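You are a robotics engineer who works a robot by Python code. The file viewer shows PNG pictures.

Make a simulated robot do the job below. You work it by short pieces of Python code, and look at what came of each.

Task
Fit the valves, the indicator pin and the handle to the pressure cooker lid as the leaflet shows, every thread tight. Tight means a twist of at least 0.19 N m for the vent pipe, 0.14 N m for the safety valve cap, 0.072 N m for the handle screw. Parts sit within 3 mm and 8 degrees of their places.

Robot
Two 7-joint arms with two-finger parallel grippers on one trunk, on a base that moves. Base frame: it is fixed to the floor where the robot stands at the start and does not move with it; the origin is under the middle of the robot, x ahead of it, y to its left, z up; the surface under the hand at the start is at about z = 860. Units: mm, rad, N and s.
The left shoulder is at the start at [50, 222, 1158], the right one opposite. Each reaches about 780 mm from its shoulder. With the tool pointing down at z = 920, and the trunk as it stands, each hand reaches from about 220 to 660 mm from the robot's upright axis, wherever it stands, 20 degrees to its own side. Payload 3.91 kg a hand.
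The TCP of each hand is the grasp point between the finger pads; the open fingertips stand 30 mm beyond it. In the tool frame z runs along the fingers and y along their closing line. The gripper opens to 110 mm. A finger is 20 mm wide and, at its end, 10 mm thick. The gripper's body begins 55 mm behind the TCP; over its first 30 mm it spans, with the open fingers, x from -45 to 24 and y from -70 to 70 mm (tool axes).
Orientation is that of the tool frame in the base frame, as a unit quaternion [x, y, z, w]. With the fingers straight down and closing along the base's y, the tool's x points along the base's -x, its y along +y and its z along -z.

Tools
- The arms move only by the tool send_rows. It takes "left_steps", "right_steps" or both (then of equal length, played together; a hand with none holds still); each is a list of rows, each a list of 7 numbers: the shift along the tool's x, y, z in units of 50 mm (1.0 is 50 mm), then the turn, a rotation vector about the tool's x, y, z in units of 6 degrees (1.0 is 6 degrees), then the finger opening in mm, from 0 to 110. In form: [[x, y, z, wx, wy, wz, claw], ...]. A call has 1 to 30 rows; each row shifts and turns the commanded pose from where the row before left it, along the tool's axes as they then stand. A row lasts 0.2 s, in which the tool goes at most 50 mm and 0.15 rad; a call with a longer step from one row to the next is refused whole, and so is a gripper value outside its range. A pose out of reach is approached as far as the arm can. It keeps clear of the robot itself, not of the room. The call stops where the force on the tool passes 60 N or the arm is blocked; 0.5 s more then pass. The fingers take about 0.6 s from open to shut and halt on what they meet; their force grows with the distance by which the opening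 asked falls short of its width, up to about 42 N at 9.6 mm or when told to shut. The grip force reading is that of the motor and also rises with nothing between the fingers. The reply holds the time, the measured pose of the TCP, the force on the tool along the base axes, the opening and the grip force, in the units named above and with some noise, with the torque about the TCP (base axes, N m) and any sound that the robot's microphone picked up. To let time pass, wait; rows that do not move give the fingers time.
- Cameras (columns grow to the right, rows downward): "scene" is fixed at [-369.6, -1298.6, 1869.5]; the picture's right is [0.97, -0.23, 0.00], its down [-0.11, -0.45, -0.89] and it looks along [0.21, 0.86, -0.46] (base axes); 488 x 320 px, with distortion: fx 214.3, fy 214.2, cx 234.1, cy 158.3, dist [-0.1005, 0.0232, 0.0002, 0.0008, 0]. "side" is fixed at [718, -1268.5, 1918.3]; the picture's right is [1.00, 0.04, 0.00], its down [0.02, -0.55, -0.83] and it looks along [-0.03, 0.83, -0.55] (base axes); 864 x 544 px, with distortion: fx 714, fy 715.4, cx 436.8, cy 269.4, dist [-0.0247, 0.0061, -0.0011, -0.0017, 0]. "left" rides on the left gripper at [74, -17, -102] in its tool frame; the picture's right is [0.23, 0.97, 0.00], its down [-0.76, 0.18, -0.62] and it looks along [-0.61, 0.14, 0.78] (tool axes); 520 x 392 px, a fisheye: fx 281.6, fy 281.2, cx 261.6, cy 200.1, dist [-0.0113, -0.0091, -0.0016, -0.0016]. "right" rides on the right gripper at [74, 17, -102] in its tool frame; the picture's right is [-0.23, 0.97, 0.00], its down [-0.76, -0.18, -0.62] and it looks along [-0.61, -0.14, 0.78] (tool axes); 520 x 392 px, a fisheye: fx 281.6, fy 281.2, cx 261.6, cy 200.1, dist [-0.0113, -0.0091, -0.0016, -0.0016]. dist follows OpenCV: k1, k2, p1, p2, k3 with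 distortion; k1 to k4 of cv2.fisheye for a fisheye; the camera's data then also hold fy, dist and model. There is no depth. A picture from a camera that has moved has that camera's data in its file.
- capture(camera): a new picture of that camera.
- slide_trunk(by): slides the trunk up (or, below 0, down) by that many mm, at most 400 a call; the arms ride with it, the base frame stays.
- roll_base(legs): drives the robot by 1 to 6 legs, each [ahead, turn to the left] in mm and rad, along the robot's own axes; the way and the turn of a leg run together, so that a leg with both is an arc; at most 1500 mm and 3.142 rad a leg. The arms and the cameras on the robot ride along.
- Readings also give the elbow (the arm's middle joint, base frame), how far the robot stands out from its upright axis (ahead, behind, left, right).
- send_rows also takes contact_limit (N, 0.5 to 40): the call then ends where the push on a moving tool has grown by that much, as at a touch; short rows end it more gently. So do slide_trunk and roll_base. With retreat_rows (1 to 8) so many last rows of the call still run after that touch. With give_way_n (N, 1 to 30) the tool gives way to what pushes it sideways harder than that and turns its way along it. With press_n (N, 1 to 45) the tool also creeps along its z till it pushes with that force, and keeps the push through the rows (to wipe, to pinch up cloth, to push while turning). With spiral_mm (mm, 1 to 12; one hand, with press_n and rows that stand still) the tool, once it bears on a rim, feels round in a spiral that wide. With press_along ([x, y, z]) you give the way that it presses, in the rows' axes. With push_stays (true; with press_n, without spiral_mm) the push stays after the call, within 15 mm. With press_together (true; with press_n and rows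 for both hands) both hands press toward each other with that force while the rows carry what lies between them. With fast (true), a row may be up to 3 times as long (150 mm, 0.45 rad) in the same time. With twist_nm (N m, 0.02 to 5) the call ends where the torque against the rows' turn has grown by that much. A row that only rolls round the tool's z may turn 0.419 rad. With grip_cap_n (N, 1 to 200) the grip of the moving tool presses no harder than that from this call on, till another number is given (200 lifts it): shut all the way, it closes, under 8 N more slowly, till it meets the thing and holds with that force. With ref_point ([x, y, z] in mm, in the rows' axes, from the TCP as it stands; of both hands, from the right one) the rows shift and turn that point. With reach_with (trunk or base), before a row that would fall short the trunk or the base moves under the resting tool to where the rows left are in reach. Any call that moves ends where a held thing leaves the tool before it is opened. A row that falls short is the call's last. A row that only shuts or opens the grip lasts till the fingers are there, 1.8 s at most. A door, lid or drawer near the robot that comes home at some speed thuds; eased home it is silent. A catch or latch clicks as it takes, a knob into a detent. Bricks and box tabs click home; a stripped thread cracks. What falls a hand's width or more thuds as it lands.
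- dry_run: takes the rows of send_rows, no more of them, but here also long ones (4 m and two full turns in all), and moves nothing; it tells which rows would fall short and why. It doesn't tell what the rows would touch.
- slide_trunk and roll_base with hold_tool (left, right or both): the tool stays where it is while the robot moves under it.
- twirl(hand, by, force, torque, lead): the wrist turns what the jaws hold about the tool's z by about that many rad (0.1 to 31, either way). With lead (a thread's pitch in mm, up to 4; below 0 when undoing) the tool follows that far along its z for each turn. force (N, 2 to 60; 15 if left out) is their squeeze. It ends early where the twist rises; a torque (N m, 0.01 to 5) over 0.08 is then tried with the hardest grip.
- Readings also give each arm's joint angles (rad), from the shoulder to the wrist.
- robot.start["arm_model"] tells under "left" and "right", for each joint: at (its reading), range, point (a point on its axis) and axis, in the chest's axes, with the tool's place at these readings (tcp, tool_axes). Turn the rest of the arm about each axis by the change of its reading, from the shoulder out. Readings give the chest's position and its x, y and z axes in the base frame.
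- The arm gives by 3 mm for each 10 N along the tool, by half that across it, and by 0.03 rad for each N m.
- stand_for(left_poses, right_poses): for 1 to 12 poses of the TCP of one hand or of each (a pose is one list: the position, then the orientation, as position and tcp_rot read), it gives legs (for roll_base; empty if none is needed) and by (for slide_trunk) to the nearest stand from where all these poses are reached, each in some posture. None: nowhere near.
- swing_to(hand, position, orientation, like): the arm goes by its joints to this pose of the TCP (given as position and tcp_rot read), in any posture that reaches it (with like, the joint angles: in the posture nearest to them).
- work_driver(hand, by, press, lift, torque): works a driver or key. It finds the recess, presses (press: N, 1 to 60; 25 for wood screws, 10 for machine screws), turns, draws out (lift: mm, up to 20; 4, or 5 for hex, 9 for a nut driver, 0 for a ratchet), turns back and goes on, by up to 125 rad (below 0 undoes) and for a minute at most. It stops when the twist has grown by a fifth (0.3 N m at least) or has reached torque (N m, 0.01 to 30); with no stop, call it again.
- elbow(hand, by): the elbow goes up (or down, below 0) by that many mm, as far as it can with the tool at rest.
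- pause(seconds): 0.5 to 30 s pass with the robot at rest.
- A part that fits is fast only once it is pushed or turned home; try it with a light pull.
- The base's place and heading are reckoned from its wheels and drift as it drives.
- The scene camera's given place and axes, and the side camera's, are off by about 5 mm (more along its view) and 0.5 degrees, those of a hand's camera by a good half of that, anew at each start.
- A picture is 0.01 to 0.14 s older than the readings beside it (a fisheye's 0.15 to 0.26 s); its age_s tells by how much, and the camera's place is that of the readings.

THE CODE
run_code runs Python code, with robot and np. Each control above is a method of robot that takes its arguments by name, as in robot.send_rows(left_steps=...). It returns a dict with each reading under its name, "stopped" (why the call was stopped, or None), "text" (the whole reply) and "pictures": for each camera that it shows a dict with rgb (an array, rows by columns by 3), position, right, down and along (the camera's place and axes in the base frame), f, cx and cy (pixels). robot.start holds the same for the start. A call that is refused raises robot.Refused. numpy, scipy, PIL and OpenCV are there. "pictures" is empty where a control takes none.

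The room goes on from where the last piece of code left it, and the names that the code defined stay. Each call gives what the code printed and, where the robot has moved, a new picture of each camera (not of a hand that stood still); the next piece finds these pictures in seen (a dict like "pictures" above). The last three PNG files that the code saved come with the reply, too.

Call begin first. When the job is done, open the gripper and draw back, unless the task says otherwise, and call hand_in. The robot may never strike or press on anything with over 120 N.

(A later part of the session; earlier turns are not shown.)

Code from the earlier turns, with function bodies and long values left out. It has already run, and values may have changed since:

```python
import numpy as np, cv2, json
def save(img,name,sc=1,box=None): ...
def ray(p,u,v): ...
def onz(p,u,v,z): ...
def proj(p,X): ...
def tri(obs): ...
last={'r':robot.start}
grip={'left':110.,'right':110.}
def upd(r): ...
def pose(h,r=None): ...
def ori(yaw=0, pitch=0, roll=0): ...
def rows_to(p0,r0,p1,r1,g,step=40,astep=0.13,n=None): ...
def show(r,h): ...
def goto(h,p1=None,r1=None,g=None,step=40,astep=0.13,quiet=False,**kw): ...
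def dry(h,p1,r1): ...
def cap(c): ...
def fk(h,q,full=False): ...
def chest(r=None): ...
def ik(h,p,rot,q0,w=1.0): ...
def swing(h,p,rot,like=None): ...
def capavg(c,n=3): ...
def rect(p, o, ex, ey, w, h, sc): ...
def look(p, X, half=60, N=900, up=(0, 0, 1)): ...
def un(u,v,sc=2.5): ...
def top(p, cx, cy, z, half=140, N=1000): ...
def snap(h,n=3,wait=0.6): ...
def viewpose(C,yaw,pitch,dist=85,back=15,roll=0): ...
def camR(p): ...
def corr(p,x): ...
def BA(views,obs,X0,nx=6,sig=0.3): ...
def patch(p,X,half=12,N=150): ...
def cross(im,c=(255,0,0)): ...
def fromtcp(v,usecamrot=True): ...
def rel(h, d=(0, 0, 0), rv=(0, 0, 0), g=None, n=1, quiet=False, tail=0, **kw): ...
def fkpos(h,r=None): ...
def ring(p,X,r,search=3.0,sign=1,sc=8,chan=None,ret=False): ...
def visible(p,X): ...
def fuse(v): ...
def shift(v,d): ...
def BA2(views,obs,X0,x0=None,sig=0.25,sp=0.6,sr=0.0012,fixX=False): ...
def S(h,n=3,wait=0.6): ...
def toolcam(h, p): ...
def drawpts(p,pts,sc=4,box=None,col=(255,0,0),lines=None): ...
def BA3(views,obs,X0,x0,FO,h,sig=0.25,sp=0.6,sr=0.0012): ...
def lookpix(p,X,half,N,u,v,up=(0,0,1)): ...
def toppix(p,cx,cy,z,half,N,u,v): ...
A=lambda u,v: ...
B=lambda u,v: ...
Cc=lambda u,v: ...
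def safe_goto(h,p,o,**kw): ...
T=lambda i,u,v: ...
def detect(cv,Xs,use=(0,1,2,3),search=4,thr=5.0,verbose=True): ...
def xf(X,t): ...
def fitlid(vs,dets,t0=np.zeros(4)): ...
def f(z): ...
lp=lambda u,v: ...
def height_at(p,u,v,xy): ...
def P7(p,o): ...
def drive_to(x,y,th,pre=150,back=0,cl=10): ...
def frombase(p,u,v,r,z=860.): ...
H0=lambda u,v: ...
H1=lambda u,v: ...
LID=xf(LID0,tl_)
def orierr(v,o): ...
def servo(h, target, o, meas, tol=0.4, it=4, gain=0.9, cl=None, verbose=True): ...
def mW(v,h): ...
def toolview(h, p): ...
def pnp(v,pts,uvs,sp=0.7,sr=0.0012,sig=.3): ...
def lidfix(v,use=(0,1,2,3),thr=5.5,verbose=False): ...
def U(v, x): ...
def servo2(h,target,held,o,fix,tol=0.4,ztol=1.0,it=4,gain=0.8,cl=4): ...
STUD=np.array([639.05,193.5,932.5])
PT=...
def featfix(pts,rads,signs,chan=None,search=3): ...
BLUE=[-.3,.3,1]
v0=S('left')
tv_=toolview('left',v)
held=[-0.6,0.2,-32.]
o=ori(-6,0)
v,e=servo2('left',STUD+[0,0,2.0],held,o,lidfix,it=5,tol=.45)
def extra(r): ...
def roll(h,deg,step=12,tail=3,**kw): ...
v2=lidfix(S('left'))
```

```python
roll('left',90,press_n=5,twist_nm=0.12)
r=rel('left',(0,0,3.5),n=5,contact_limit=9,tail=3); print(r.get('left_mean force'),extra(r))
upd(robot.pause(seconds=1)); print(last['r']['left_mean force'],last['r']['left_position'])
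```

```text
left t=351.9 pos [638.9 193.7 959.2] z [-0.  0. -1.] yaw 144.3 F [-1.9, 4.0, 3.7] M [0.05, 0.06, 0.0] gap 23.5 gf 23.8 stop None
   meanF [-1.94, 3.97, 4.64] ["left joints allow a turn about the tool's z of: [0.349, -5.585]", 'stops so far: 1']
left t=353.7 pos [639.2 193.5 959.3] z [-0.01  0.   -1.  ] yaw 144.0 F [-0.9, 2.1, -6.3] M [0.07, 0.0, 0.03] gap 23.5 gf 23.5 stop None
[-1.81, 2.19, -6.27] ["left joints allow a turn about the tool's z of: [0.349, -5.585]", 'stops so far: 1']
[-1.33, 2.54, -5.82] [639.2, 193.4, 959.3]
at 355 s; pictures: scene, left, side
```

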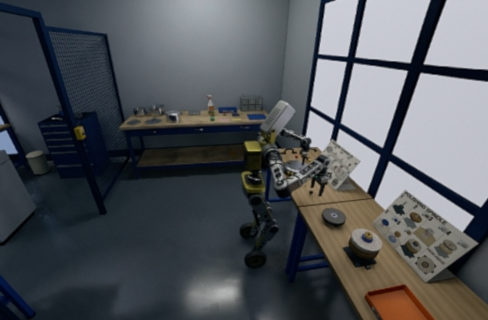

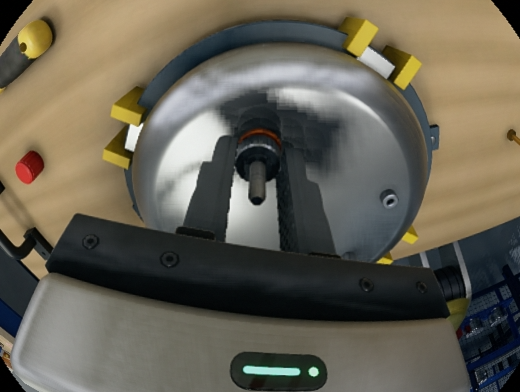

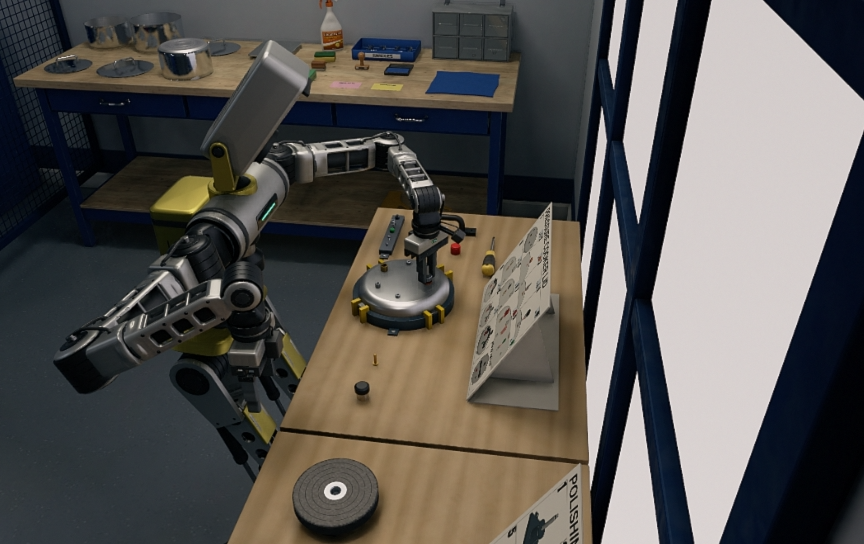

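```python
rel('left',(-0.2,0.3,-2),n=2,quiet=True)
rel('left',g=33,tail=2,quiet=True)
roll('left',-210,step=20,tail=2)
v2=lidfix(S('left')); print(v2['T'])
tv_=toolview('left',v2); Y=ring(v2,[STUD[0],STUD[1],968.5],2.9,sign=-1,chan=BLUE); print(Y)
save(cross(top(v2,STUD[0],STUD[1],968.5,20,500)),'a.png')
```

```text
left t=359.0 pos [638.9 192.8 958.7] z [ 0. -0. -1.] yaw -5.7 F [0.2, 0.1, 0.1] M [0.03, 0.0, -0.01] gap 32.4 gf 0.0 stop None
   meanF [0.13, 0.03, -0.09] ["left joints allow a turn about the tool's z of: [4.014, -1.92]", 'stops so far: 1']
   fix [0, 1] [-0.63  1.04  0.7 ] res 0.19
[638.29 193.63 959.79]
(array([640.27, 193.71, 968.5 ]), np.float64(5.10387821522209))
at 360 s; pictures: scene, left, side, a.png
```

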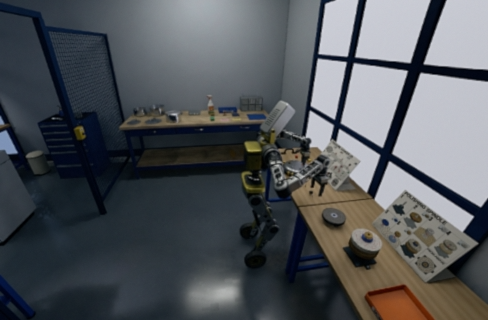

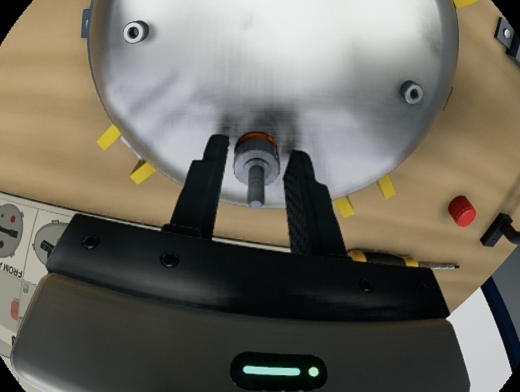

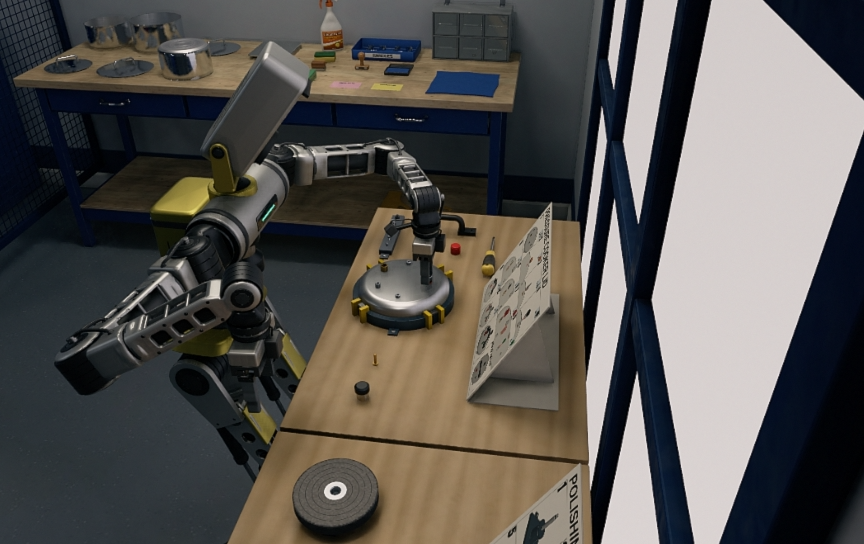

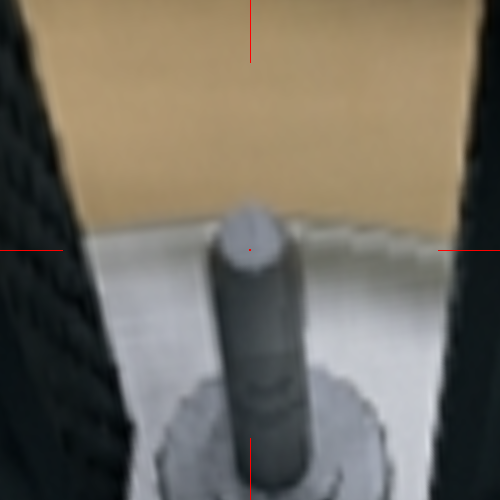

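```python
rel('left',(0.5,0,1.8),n=2,quiet=True)
r=upd(robot.twirl(hand='left',by=12.5,force=15,torque=0.26,lead=1.25)); show(r,'left'); print(extra(r)); grip['left']=max(33,r['left_finger_gap'])
v2=S('left'); print(v2['T'])
def stemz(v,z0):
    Y,sc=ring(v,[STUD[0],STUD[1],z0],2.9,sign=-1,chan=BLUE,search=5); return height_at(v,*proj(v,Y)[0],STUD),sc
v2=lidfix(v2); print(stemz(v2,967))
save(look(v2,STUD+[0,0,10],30,600),'a.png')
```

```text
left t=397.9 pos [639.6 193.6 958.2] z [-0.   -0.01 -1.  ] yaw 177.5 F [0.2, 0.2, -0.6] M [0.03, 0.01, 0.0] gap 37.9 gf 0.0 stop None
['stops so far: 1', 'fingers rolled: 12.497', 'strokes: 5']
[638.59 194.11 958.91]
   fix [0] [ 0.26 -0.05 -0.27] res 0.04
(array([638.99, 193.83, 960.31]), np.float64(2.9307613943519826))
at 399 s; pictures: scene, left, side, a.png
```

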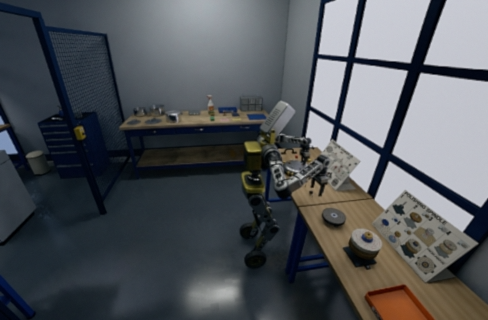

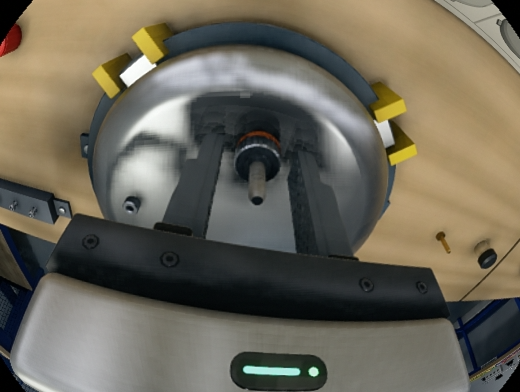

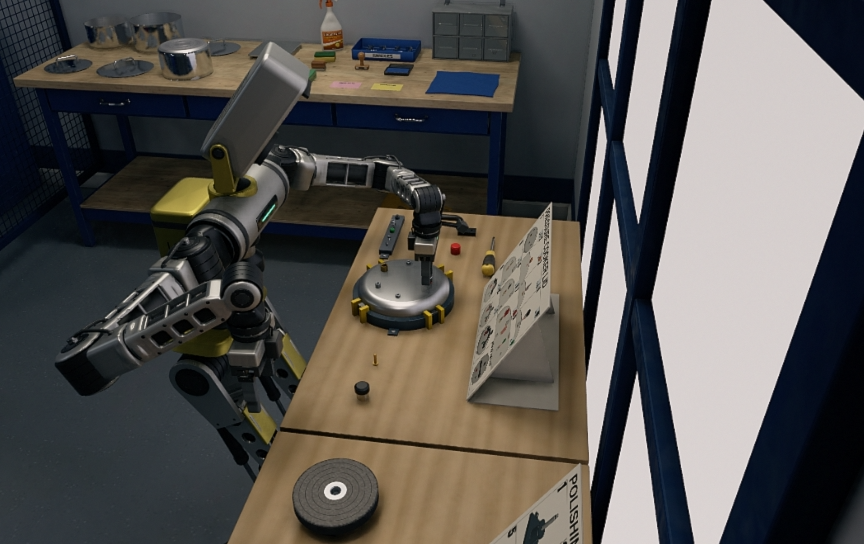

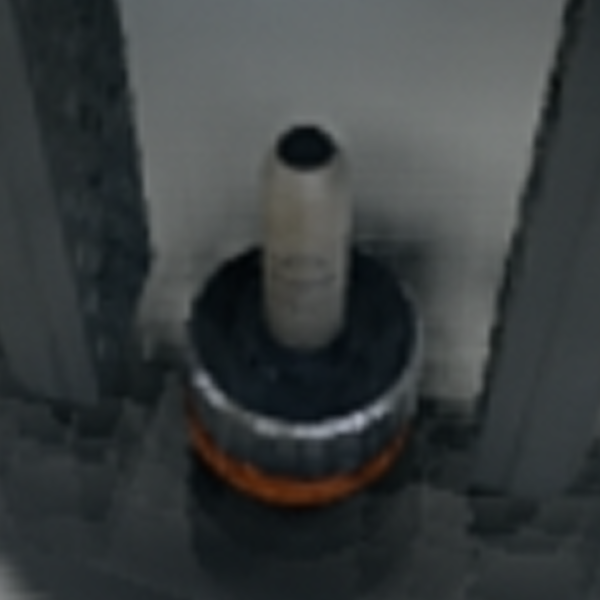

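```python
print(height_at(*lookpix(v2,STUD+[0,0,10],30,600,306,148),STUD))
r=upd(robot.twirl(hand='left',by=22,force=15,torque=0.26,lead=1.25)); show(r,'left'); print(extra(r)); grip['left']=max(33,r['left_finger_gap'])
v2=S('left'); print(v2['T'])
save(look(v2,STUD+[0,0,10],30,600),'a.png')
```

```text
[638.95 194.05 966.45]
left t=458.7 pos [638.6 194.3 956.1] z [-0. -0. -1.] yaw 146.8 F [-0.1, -1.2, -0.3] M [0.0, 0.01, 0.0] gap 37.5 gf 0.0 stop None
['stops so far: 1', 'fingers rolled: 16.232', 'strokes: 6']
[638.29 195.43 956.62]
at 459 s; pictures: scene, left, side, a.png
```

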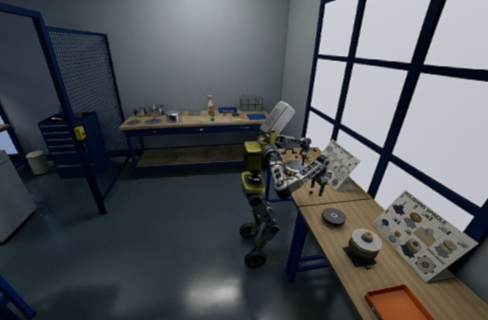

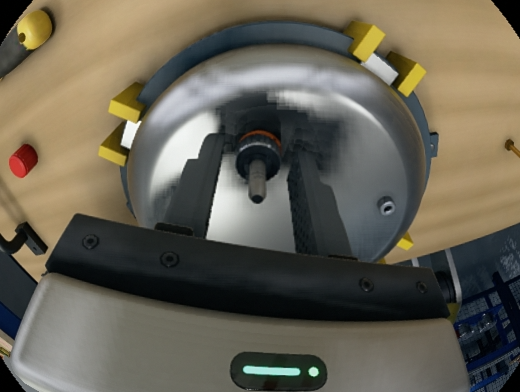

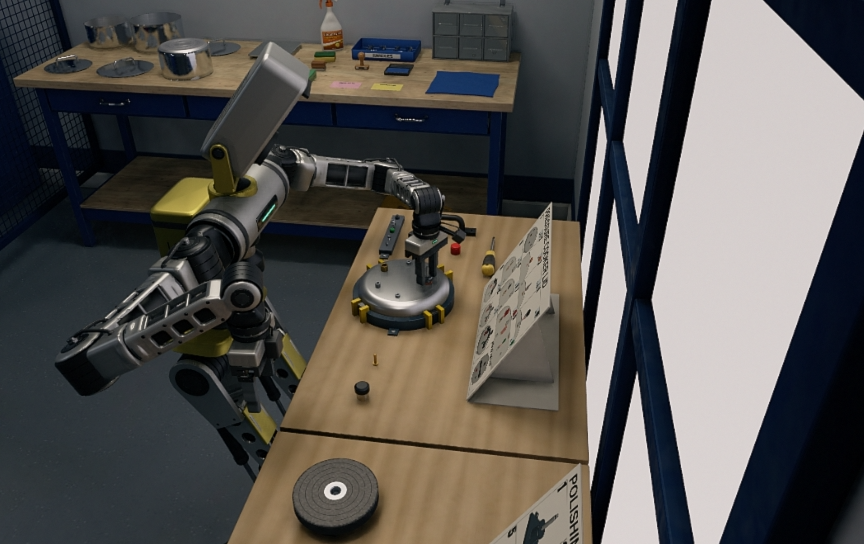

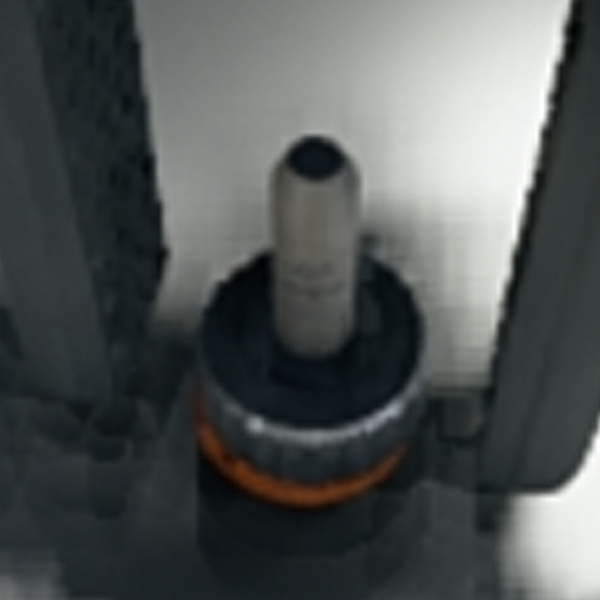

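```python
print(height_at(*lookpix(v2,STUD+[0,0,10],30,600,315,159),STUD))
r=upd(robot.twirl(hand='left',by=10,force=15,torque=0.26,lead=1.25)); show(r,'left'); print(extra(r)); grip['left']=max(33,r['left_finger_gap'])
v2=S('left'); print(v2['T'])
save(look(v2,STUD+[0,0,10],30,600),'a.png')
```

```text
[639.53 194.75 964.96]
left t=493.2 pos [638.8 193.5 956.3] z [-0.01  0.   -1.  ] yaw -116.1 F [-0.6, -0.4, -0.2] M [0.02, -0.02, 0.0] gap 38.5 gf 0.2 stop the twist at the wrist rose to the torque asked for
['stops so far: 1', 'fingers rolled: 4.555', 'strokes: 4', 'stopped: the twist at the wrist rose to the torque asked for']
[638.92 193.71 956.46]
at 494 s; pictures: scene, left, side, a.png
```

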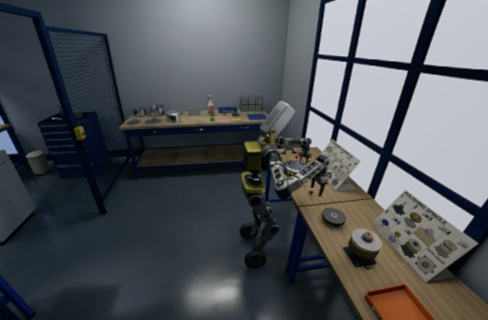

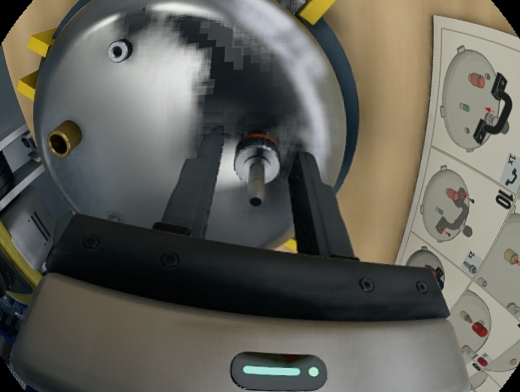

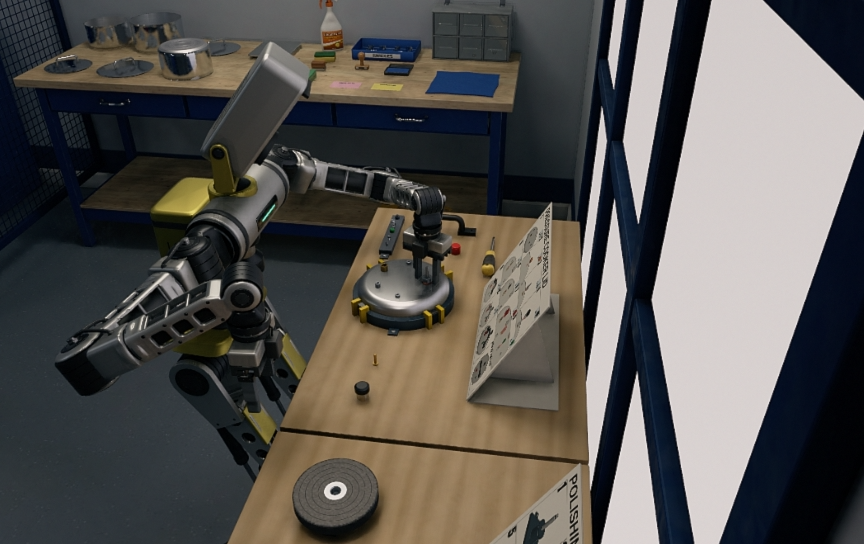

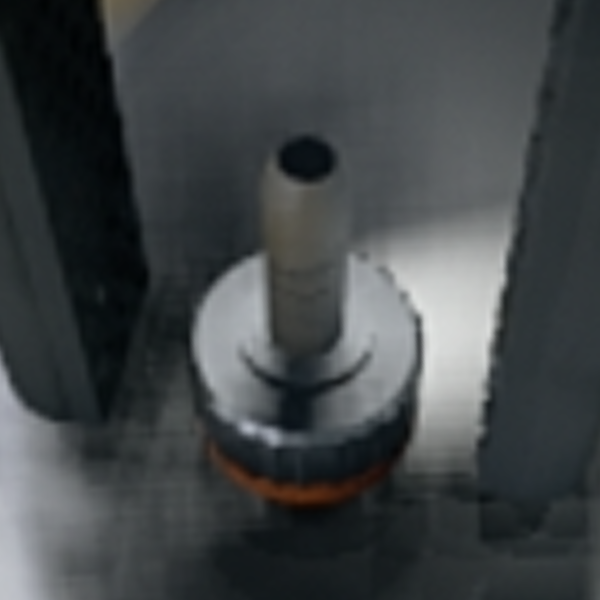

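```python
def meanM(h,n=6):
    Ms=[];Fs=[]
    for i in range(n):
        r=upd(robot.pause(seconds=0.5)); Ms.append(r[h+'_moment']); Fs.append(r[h+'_mean force'])
    return np.mean(Ms,0),np.mean(Fs,0)
def yawof(h):
    q=pose(h)[1]; a=-q.apply([1,0,0]); return np.degrees(np.arctan2(a[1],a[0]))
def check_twist(h,goal,step=0.3,nmax=25,M0=0):
    for i in range(nmax):
        r=upd(robot.send_rows(**{h+'_steps':[[0,0,0,0,0,step/6,grip[h]]]}))
        M,F=meanM(h,4); print('cmd %.1f'%((i+1)*step),'j7',last['r'][h+'_joint angles'][6],'Mz %.3f'%(M[2]-M0),'F',F,[x for x in extra(r) if 'stops' not in x and 'joints' not in x])
        if M[2]-M0>=goal:
            M,F=meanM(h,8); print('  confirm %.3f'%(M[2]-M0))
            if M[2]-M0>=goal-0.01: break
print(height_at(*lookpix(v2,STUD+[0,0,10],30,600,307,158),STUD))
M0,_=meanM('left',8); print('zero',M0)
rel('left',g=28,tail=1,quiet=True); rel('left',g=0,tail=5,grip_cap_n=35)
print(meanM('left'))
check_twist('left',0.225,0.3,15,M0[2])
```

```text
[638.42 193.67 964.96]
zero [-0.   -0.    0.01]
left t=500.4 pos [638.8 193.4 956.4] z [-0.01  0.   -1.  ] yaw -116.0 F [0.6, -0.3, 0.0] M [0.04, 0.02, 0.09] gap 23.4 gf 32.8 stop None
(array([-0.01, -0.02,  0.02]), array([-0.13, -0.16,  0.06]))
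cmd 0.3 j7 -0.885 Mz 0.075 F [ 0.07  0.09 -0.04] []
cmd 0.6 j7 -0.883 Mz 0.097 F [-0.16 -0.15  0.12] []
cmd 0.9 j7 -0.876 Mz 0.058 F [-0.36 -0.01  0.04] []
cmd 1.2 j7 -0.876 Mz 0.102 F [-0.12  0.29  0.03] []
cmd 1.5 j7 -0.878 Mz 0.060 F [-0.06  0.27  2.65] []
cmd 1.8 j7 -0.881 Mz 0.077 F [0.09 0.05 0.17] []
cmd 2.1 j7 -0.881 Mz 0.070 F [-0.09 -0.07 -0.18] []
cmd 2.4 j7 -0.888 Mz 0.083 F [0.03 0.07 2.57] []
cmd 2.7 j7 -0.894 Mz 0.072 F [0.12 0.21 2.66] []
cmd 3.0 j7 -0.902 Mz 0.077 F [-0.82  0.61  0.01] []
cmd 3.3 j7 -0.909 Mz 0.072 F [-0.18 -0.07  0.08] []
cmd 3.6 j7 -0.909 Mz 0.068 F [-0.45 -0.04  0.05] []
cmd 3.9 j7 -0.915 Mz 0.087 F [-0.14 -0.08 -0.01] []
cmd 4.2 j7 -0.923 Mz 0.092 F [-0.18 -2.19  0.12] []
cmd 4.5 j7 -0.93 Mz 0.093 F [-0.12 -0.33  0.13] []
at 540 s; pictures: scene, left, side
```

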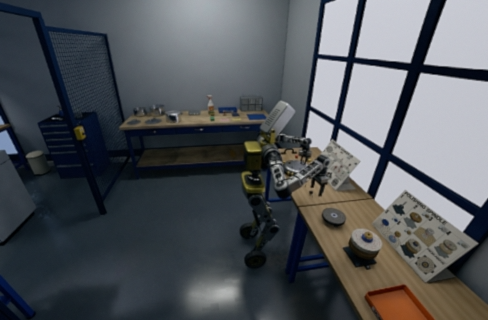

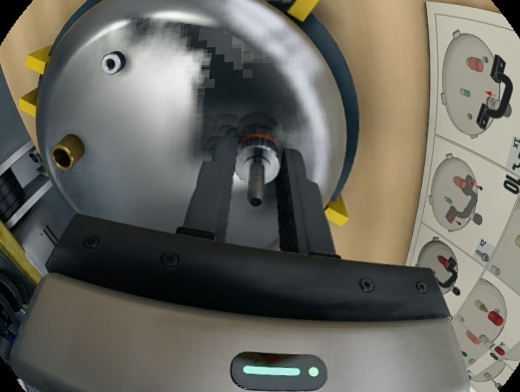

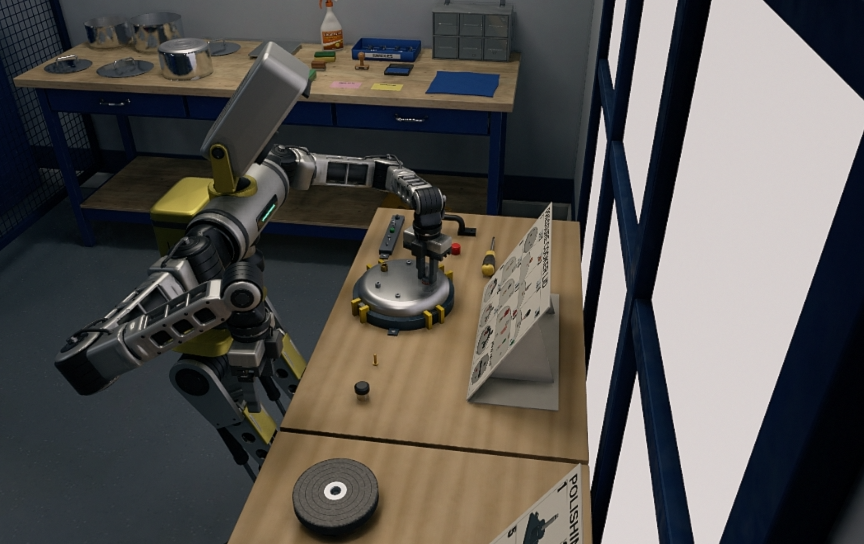

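```python
va=S('left'); de=detect(va,LID)
rows=[[0,0,0,0,0,1/6,0]]*15
r=upd(robot.send_rows(left_steps=rows,twist_nm=0.16)); show(r,'left'); print(extra(r),r['left_joint angles'][6])
for i in range(6):
    r=upd(robot.pause(seconds=0.5)); print(r['left_moment'],r['left_mean force'],r['left_joint angles'][6])
vb=S('left'); de=detect(vb,LID)
save(np.hstack([top(toolview('left',va),0,0,-22,20,600),top(toolview('left',vb),0,0,-22,20,600)]),'a.png')
save(np.hstack([top(va,600,190,900,150,700),top(vb,600,190,900,150,700)]),'b.png')
```

```text
bL [-1.27  0.34] 11.0;  bR [ 3.51 -0.9 ] 0.5;  brass [-0.77  0.58] 7.4;  pin [-2.89  1.08] 0.6;
left t=541.6 pos [638.9 193.9 956.4] z [-0.01  0.   -1.  ] yaw -121.0 F [-0.5, 0.4, 0.3] M [0.0, -0.05, -0.04] gap 23.4 gf 32.8 stop stopped in row 3 (left hand): the torque grew by the amount asked; the commanded pose is now the measured one
["left joints allow a turn about the tool's z of: [2.094, -4.014]", 'stops so far: 1', 'stopped in row 3 (left hand): the torque grew by the amount asked; the commanded pose is now the measured one'] -0.937
[-0.04, -0.01, -0.06] [-0.16, -0.25, 0.29] -0.935
[-0.06, -0.04, -0.03] [-0.3, 0.09, -0.01] -0.935
[0.06, 0.02, -0.02] [-0.46, 0.0, -0.13] -0.934
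[-0.09, -0.06, -0.03] [-0.15, 0.14, 0.13] -0.934
[0.08, 0.01, 0.0] [-0.25, -0.06, 0.27] -0.934
[-0.08, -0.03, -0.04] [0.07, -0.66, 0.28] -0.934
  bL [-0.92  0.05] 10.8;  bR [-2.97  3.97] 0.2;  brass [-0.02  0.41] 7.4;  pin [ 3.76 -1.54] 0.4;
at 545 s; pictures: scene, side, a.png, b.png
```

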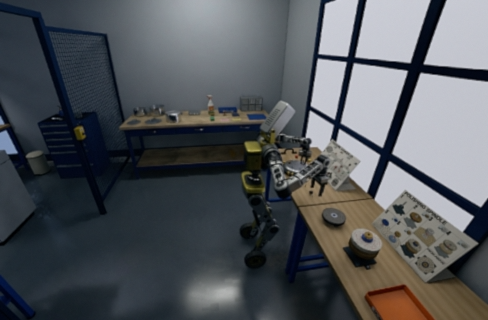

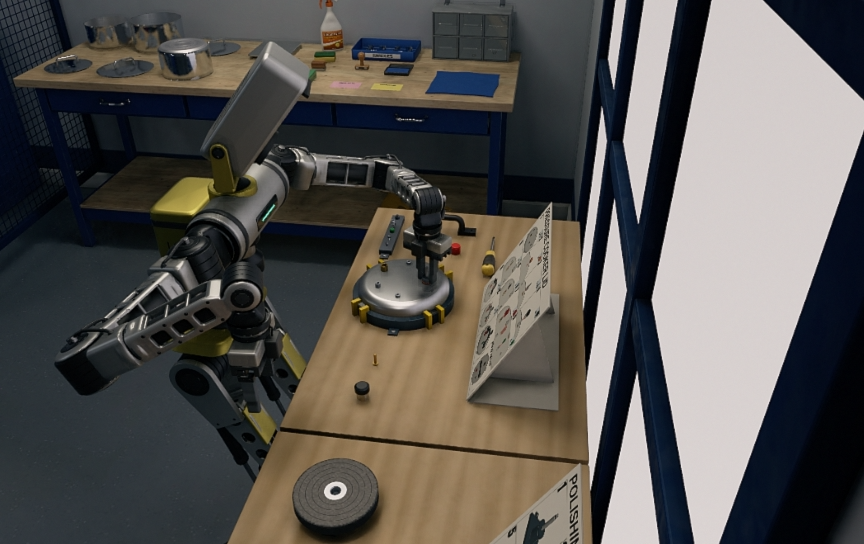

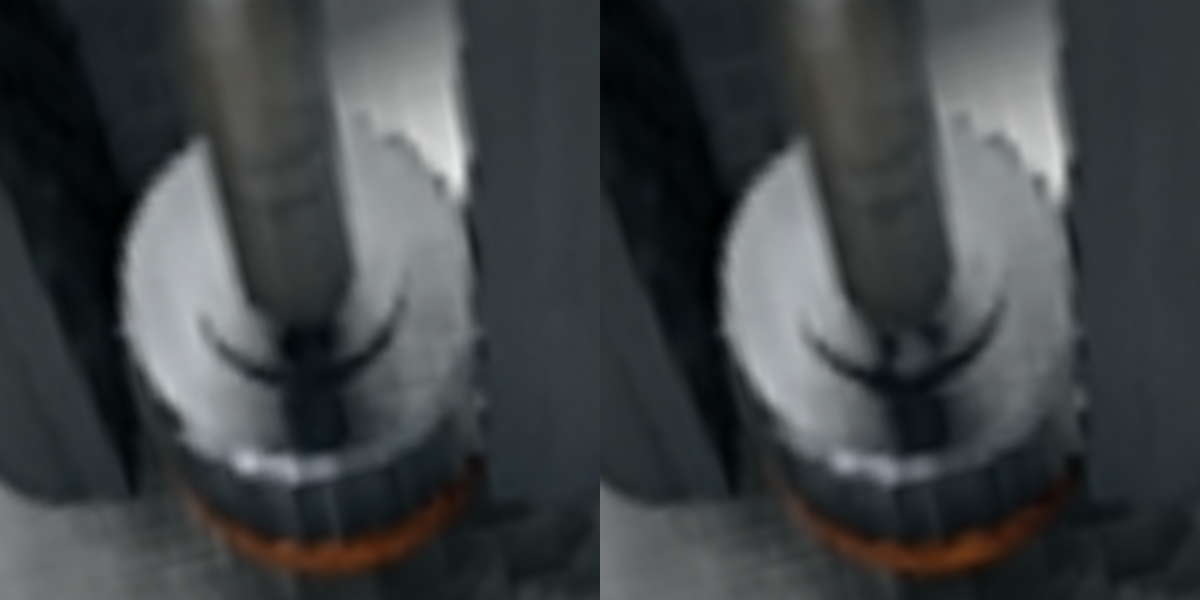

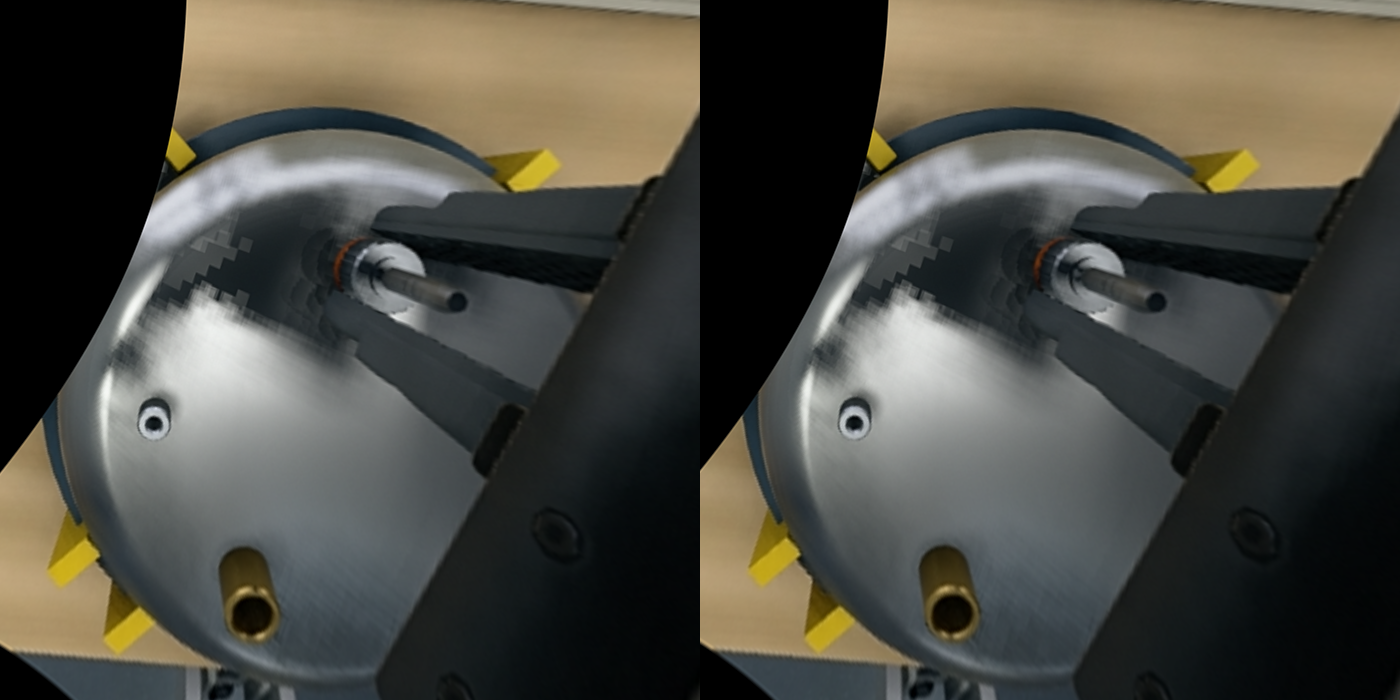

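```python
def watch(h,deg,n=6,rows=2):
    r=upd(robot.send_rows(**{h+'_steps':[[0,0,0,0,0,deg/6/rows,grip[h]]]*rows})); out=[(r['time'],r[h+'_moment'][2],r[h+'_joint angles'][6])]
    ex_=[x for x in extra(r) if 'stops' not in x and 'joints' not in x]
    for i in range(n):
        r=upd(robot.pause(seconds=0.5)); out.append((r['time'],r[h+'_moment'][2],r[h+'_joint angles'][6]))
    print(deg,'Mz',[o[1] for o in out],'j7',[o[2] for o in out],ex_)
    return out
w=watch('left',0.8)
if max(o[1] for o in w)<0.24: w=watch('left',0.8)
if max(o[1] for o in w)<0.24: w=watch('left',0.8)
```

```text
0.8 Mz [0.15, 0.12, 0.06, 0.09, 0.08, 0.07, 0.05] j7 [-0.939, -0.942, -0.942, -0.942, -0.942, -0.942, -0.942] []
0.8 Mz [0.3, 0.11, 0.1, 0.04, 0.08, 0.08, 0.07] j7 [-0.953, -0.958, -0.96, -0.96, -0.96, -0.96, -0.96] []
at 553 s; pictures: scene, side
```

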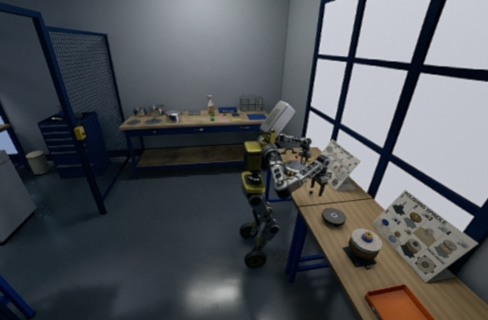

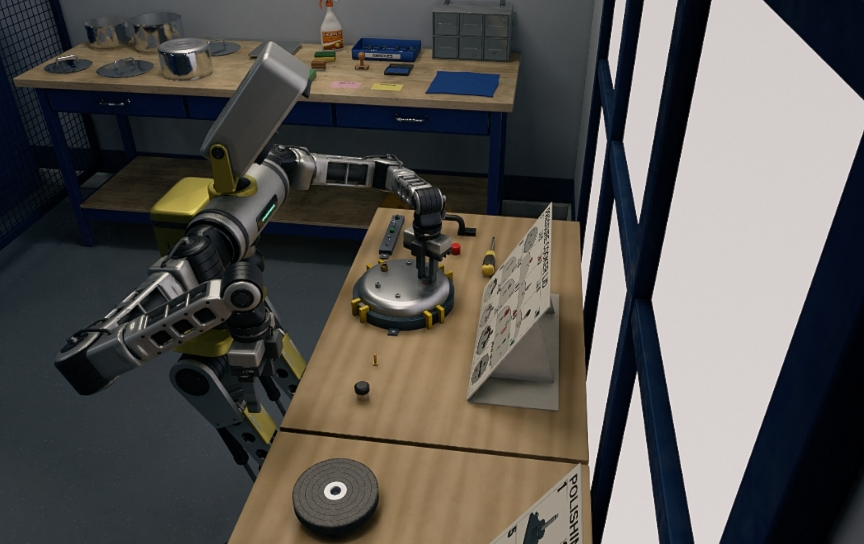

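```python
vc=S('left',5); print(yawof('left'))
def unroll(p,c,r,z0,z1,a0,a1,W=1400,H=200):
    aa,zz=np.meshgrid(np.radians(np.linspace(a0,a1,W)),np.linspace(z1,z0,H))
    X=np.stack([c[0]+r*np.cos(aa),c[1]+r*np.sin(aa),zz],-1).reshape(-1,3)
    m=proj(p,X).astype(np.float32).reshape(H,W,2)
    return cv2.remap(p['rgb'],m[...,0],m[...,1],cv2.INTER_CUBIC)
def stemfix(v):
    Y,sc=ring(v,[STUD[0],STUD[1],964.7],2.8,sign=1,search=4); w,d,res=pnp(v,np.array([[STUD[0],STUD[1],964.7]]),[proj(v,Y)[0]],sp=1.0); print(d[:3],sc); return w
ims=[]
for v in (v2,va,vc):
    w=stemfix(v); im=unroll(w,STUD,12,922,938,0,140); im=np.clip((im/255.)**0.6*255,0,255).astype(np.uint8)
    for a in range(0,141,10): cv2.line(im,(int(a*10),0),(int(a*10),12),(255,0,0),1)
    ims.append(im)
save(np.vstack(ims),'a.png')
```

```text
-122.35663328913488
[ 0.64 -0.08 -0.07] 6.867456039697292
[ 0.97 -0.05 -0.19] 6.434700115884039
[ 1.07  0.19 -0.42] 6.273783939132271
at 553 s; pictures: scene, side, a.png
```

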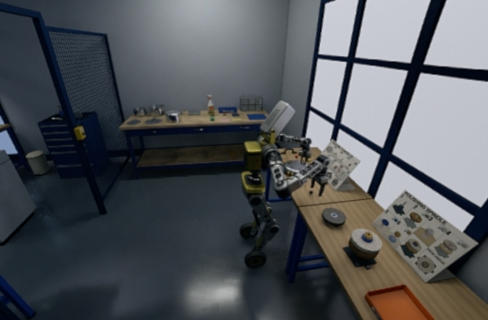

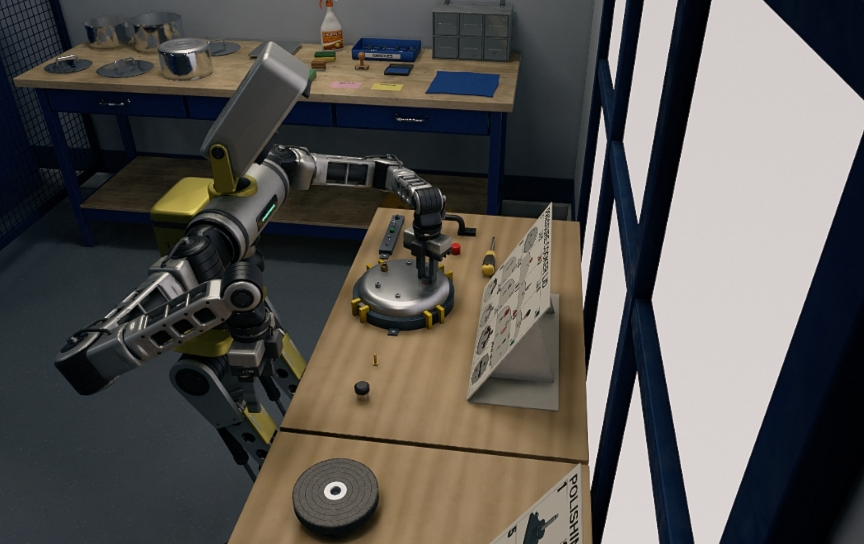

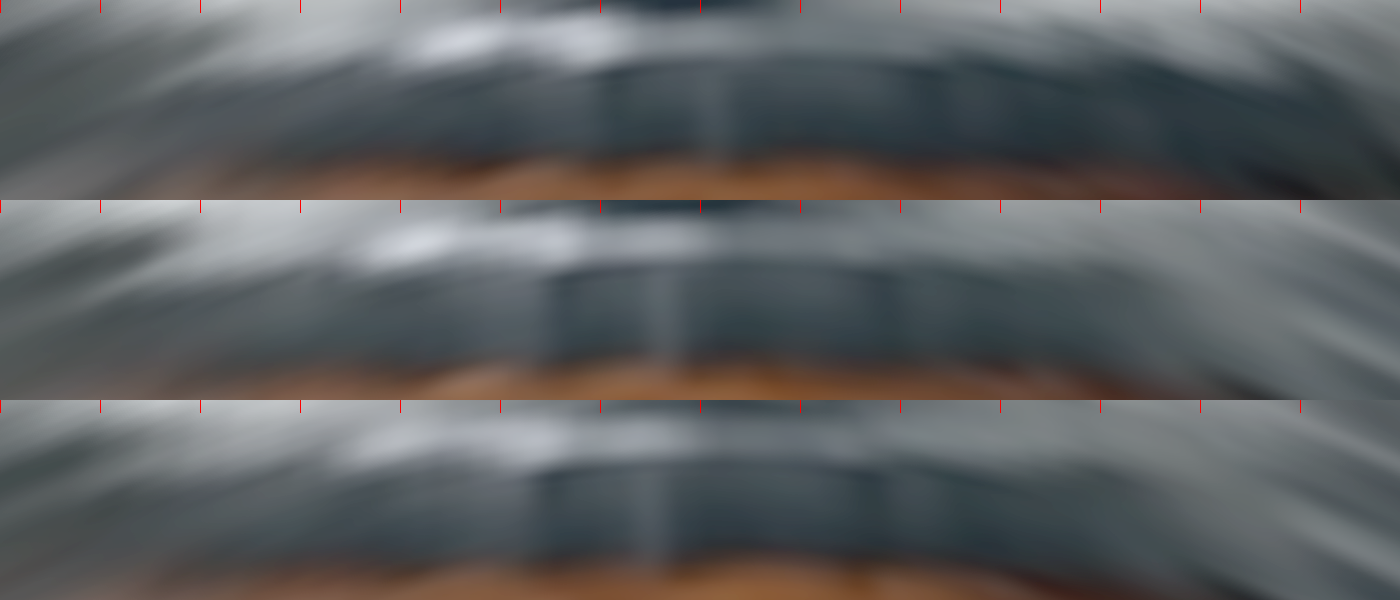

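```python
def probe(h,deg,per,tw):
    n=int(round(abs(deg)/per)); y0=yawof(h); t0=last['r']['time']
    r=upd(robot.send_rows(**{h+'_steps':[[0,0,0,0,0,np.sign(deg)*per/6,grip[h]]]*n},twist_nm=tw))
    m=[r[h+'_moment'][2]]; st=r['stopped']; t1=r['time']; y1=yawof(h); ex_=[x for x in extra(r) if 'stops' not in x and 'joints' not in x and 'stopped' not in x]
    for i in range(3): m.append(upd(robot.pause(seconds=0.5))[h+'_moment'][2])
    print('cmd',deg,'per',per,'tw',tw,'turned %.1f/%.1f'%(y0-y1,y0-yawof(h)),'dt %.1f'%(t1-t0),'Mz',m,'stop',st and st[:40],ex_)
    return st
probe('left',-4,2,0.55)
```

```text
cmd -4 per 2 tw 0.55 turned -3.5/-3.9 dt 0.8 Mz [-0.22, -0.07, -0.03, 0.0] stop None []
at 556 s; pictures: scene, left, side
```

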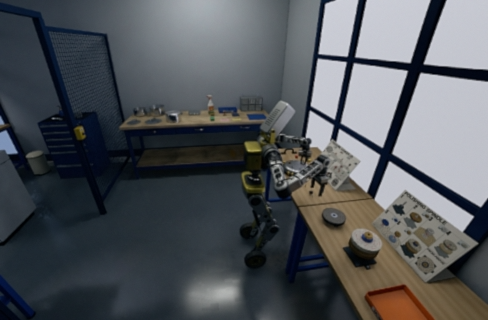

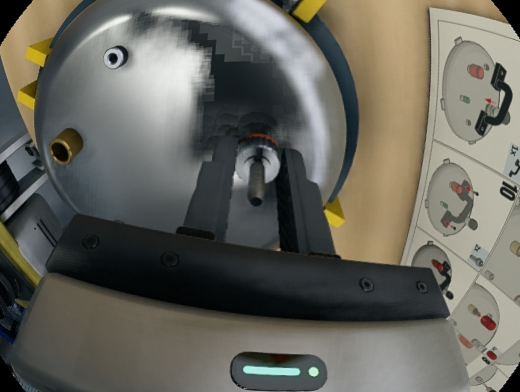

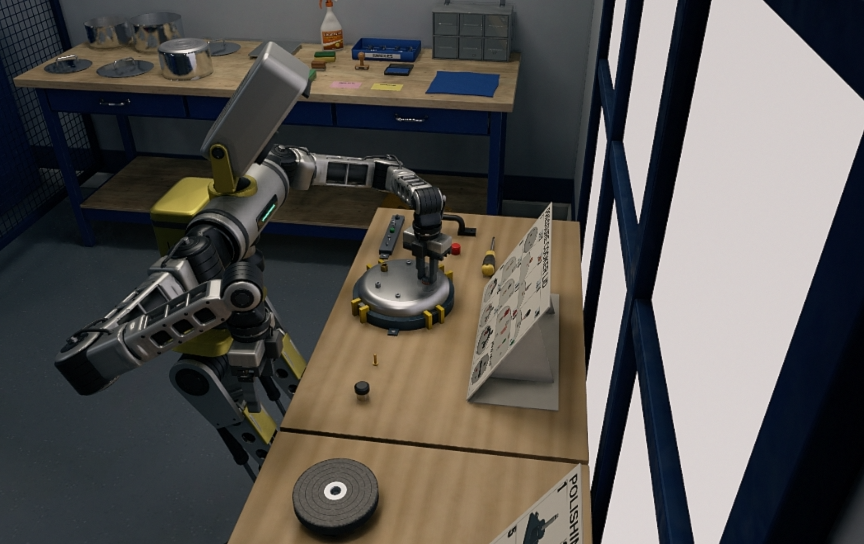

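```python
probe('left',2,1,0.45); probe('left',2,1,0.45); probe('left',1,0.5,0.45)
```

```text
cmd 2 per 1 tw 0.45 turned 1.6/1.8 dt 0.7 Mz [0.26, 0.14, 0.06, 0.07] stop None []
cmd 2 per 1 tw 0.45 turned 1.1/1.7 dt 0.5 Mz [0.28, 0.11, 0.11, 0.06] stop None []
cmd 1 per 0.5 tw 0.45 turned 0.5/1.0 dt 0.6 Mz [0.36, 0.12, 0.12, 0.09] stop None []
at 562 s; pictures: scene, left, side
```

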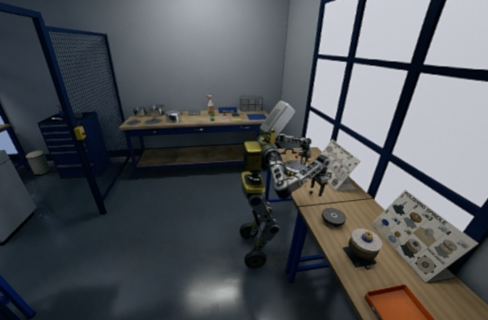

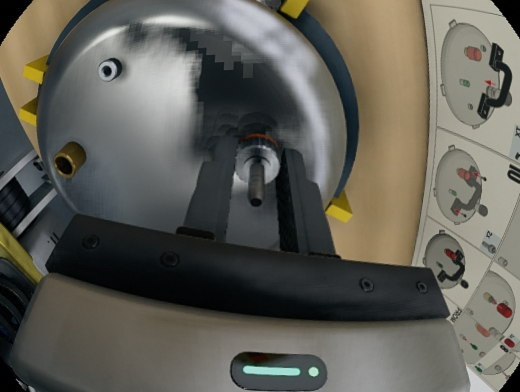

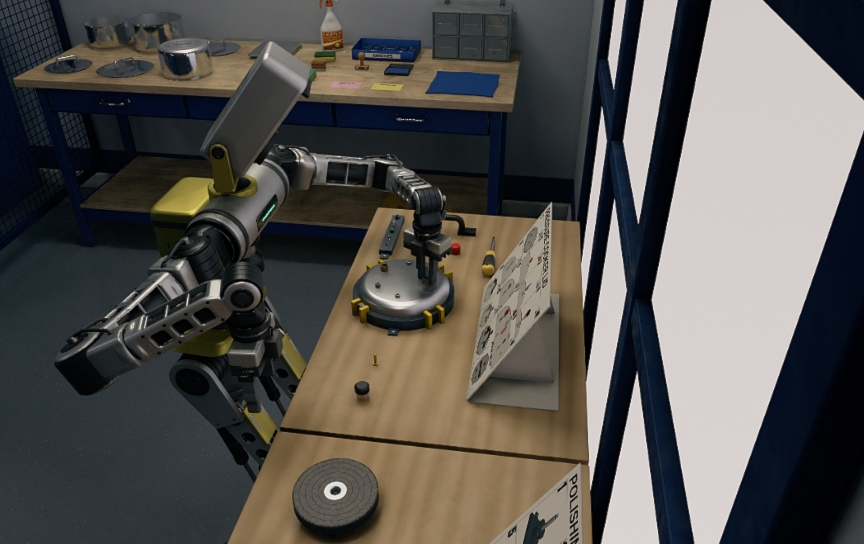

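```python
rel('left',g=30,tail=2,quiet=True); rel('left',g=44,tail=1,quiet=True)
va=S('left',5); vb=S('left',5,wait=15)
ims=[]
for v in (va,vb):
    w=stemfix(v); im=unroll(w,STUD,12,922,938,0,140); im=np.clip((im/255.)**0.6*255,0,255).astype(np.uint8)
    for a in range(0,141,10): cv2.line(im,(int(a*10),0),(int(a*10),12),(255,0,0),1)
    ims.append(im)
save(np.vstack(ims),'a.png')
rel('left',(0,0,55),n=3)
roll('left',-85,step=20,tail=0)
sv=[]
Cs=np.array([639.,193.5,945])
for yaw,pitch,d in [(-45,40,75),(30,25,70)]:
    pp,o_=viewpose(Cs,yaw,pitch,d,0)
    if safe_goto('left',pp,o_,quiet=True,g=80): sv.append(lidfix(S('left')))
save(np.hstack([look(v,Cs,30,600) for v in sv]),'b.png')
```

```text
[-0.02 -0.73  0.53] 6.633391078485288
[-0.02 -0.73  0.53] 6.68360513248859
left t=580.4 pos [ 637.7  194.7 1010.2] z [-0.01 -0.   -1.  ] yaw -123.1 F [0.1, -0.8, 0.0] M [-0.01, 0.01, 0.0] gap 44.4 gf 0.0 stop None
left t=581.9 pos [ 640.2  192.8 1010.6] z [-0.01  0.   -1.  ] yaw -37.9 F [-0.3, -0.1, -0.7] M [-0.01, 0.0, -0.01] gap 44.4 gf 0.0 stop None
   meanF None ["left joints allow a turn about the tool's z of: [3.491, -2.443]", 'stops so far: 1']
   fix [0, 1, 3] [-0.38 -0.53  0.57] res 0.43
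   fix [0, 2] [-0.05 -0.56 -0.64] res 0.17
at 587 s; pictures: scene, left, side, a.png, b.png
```

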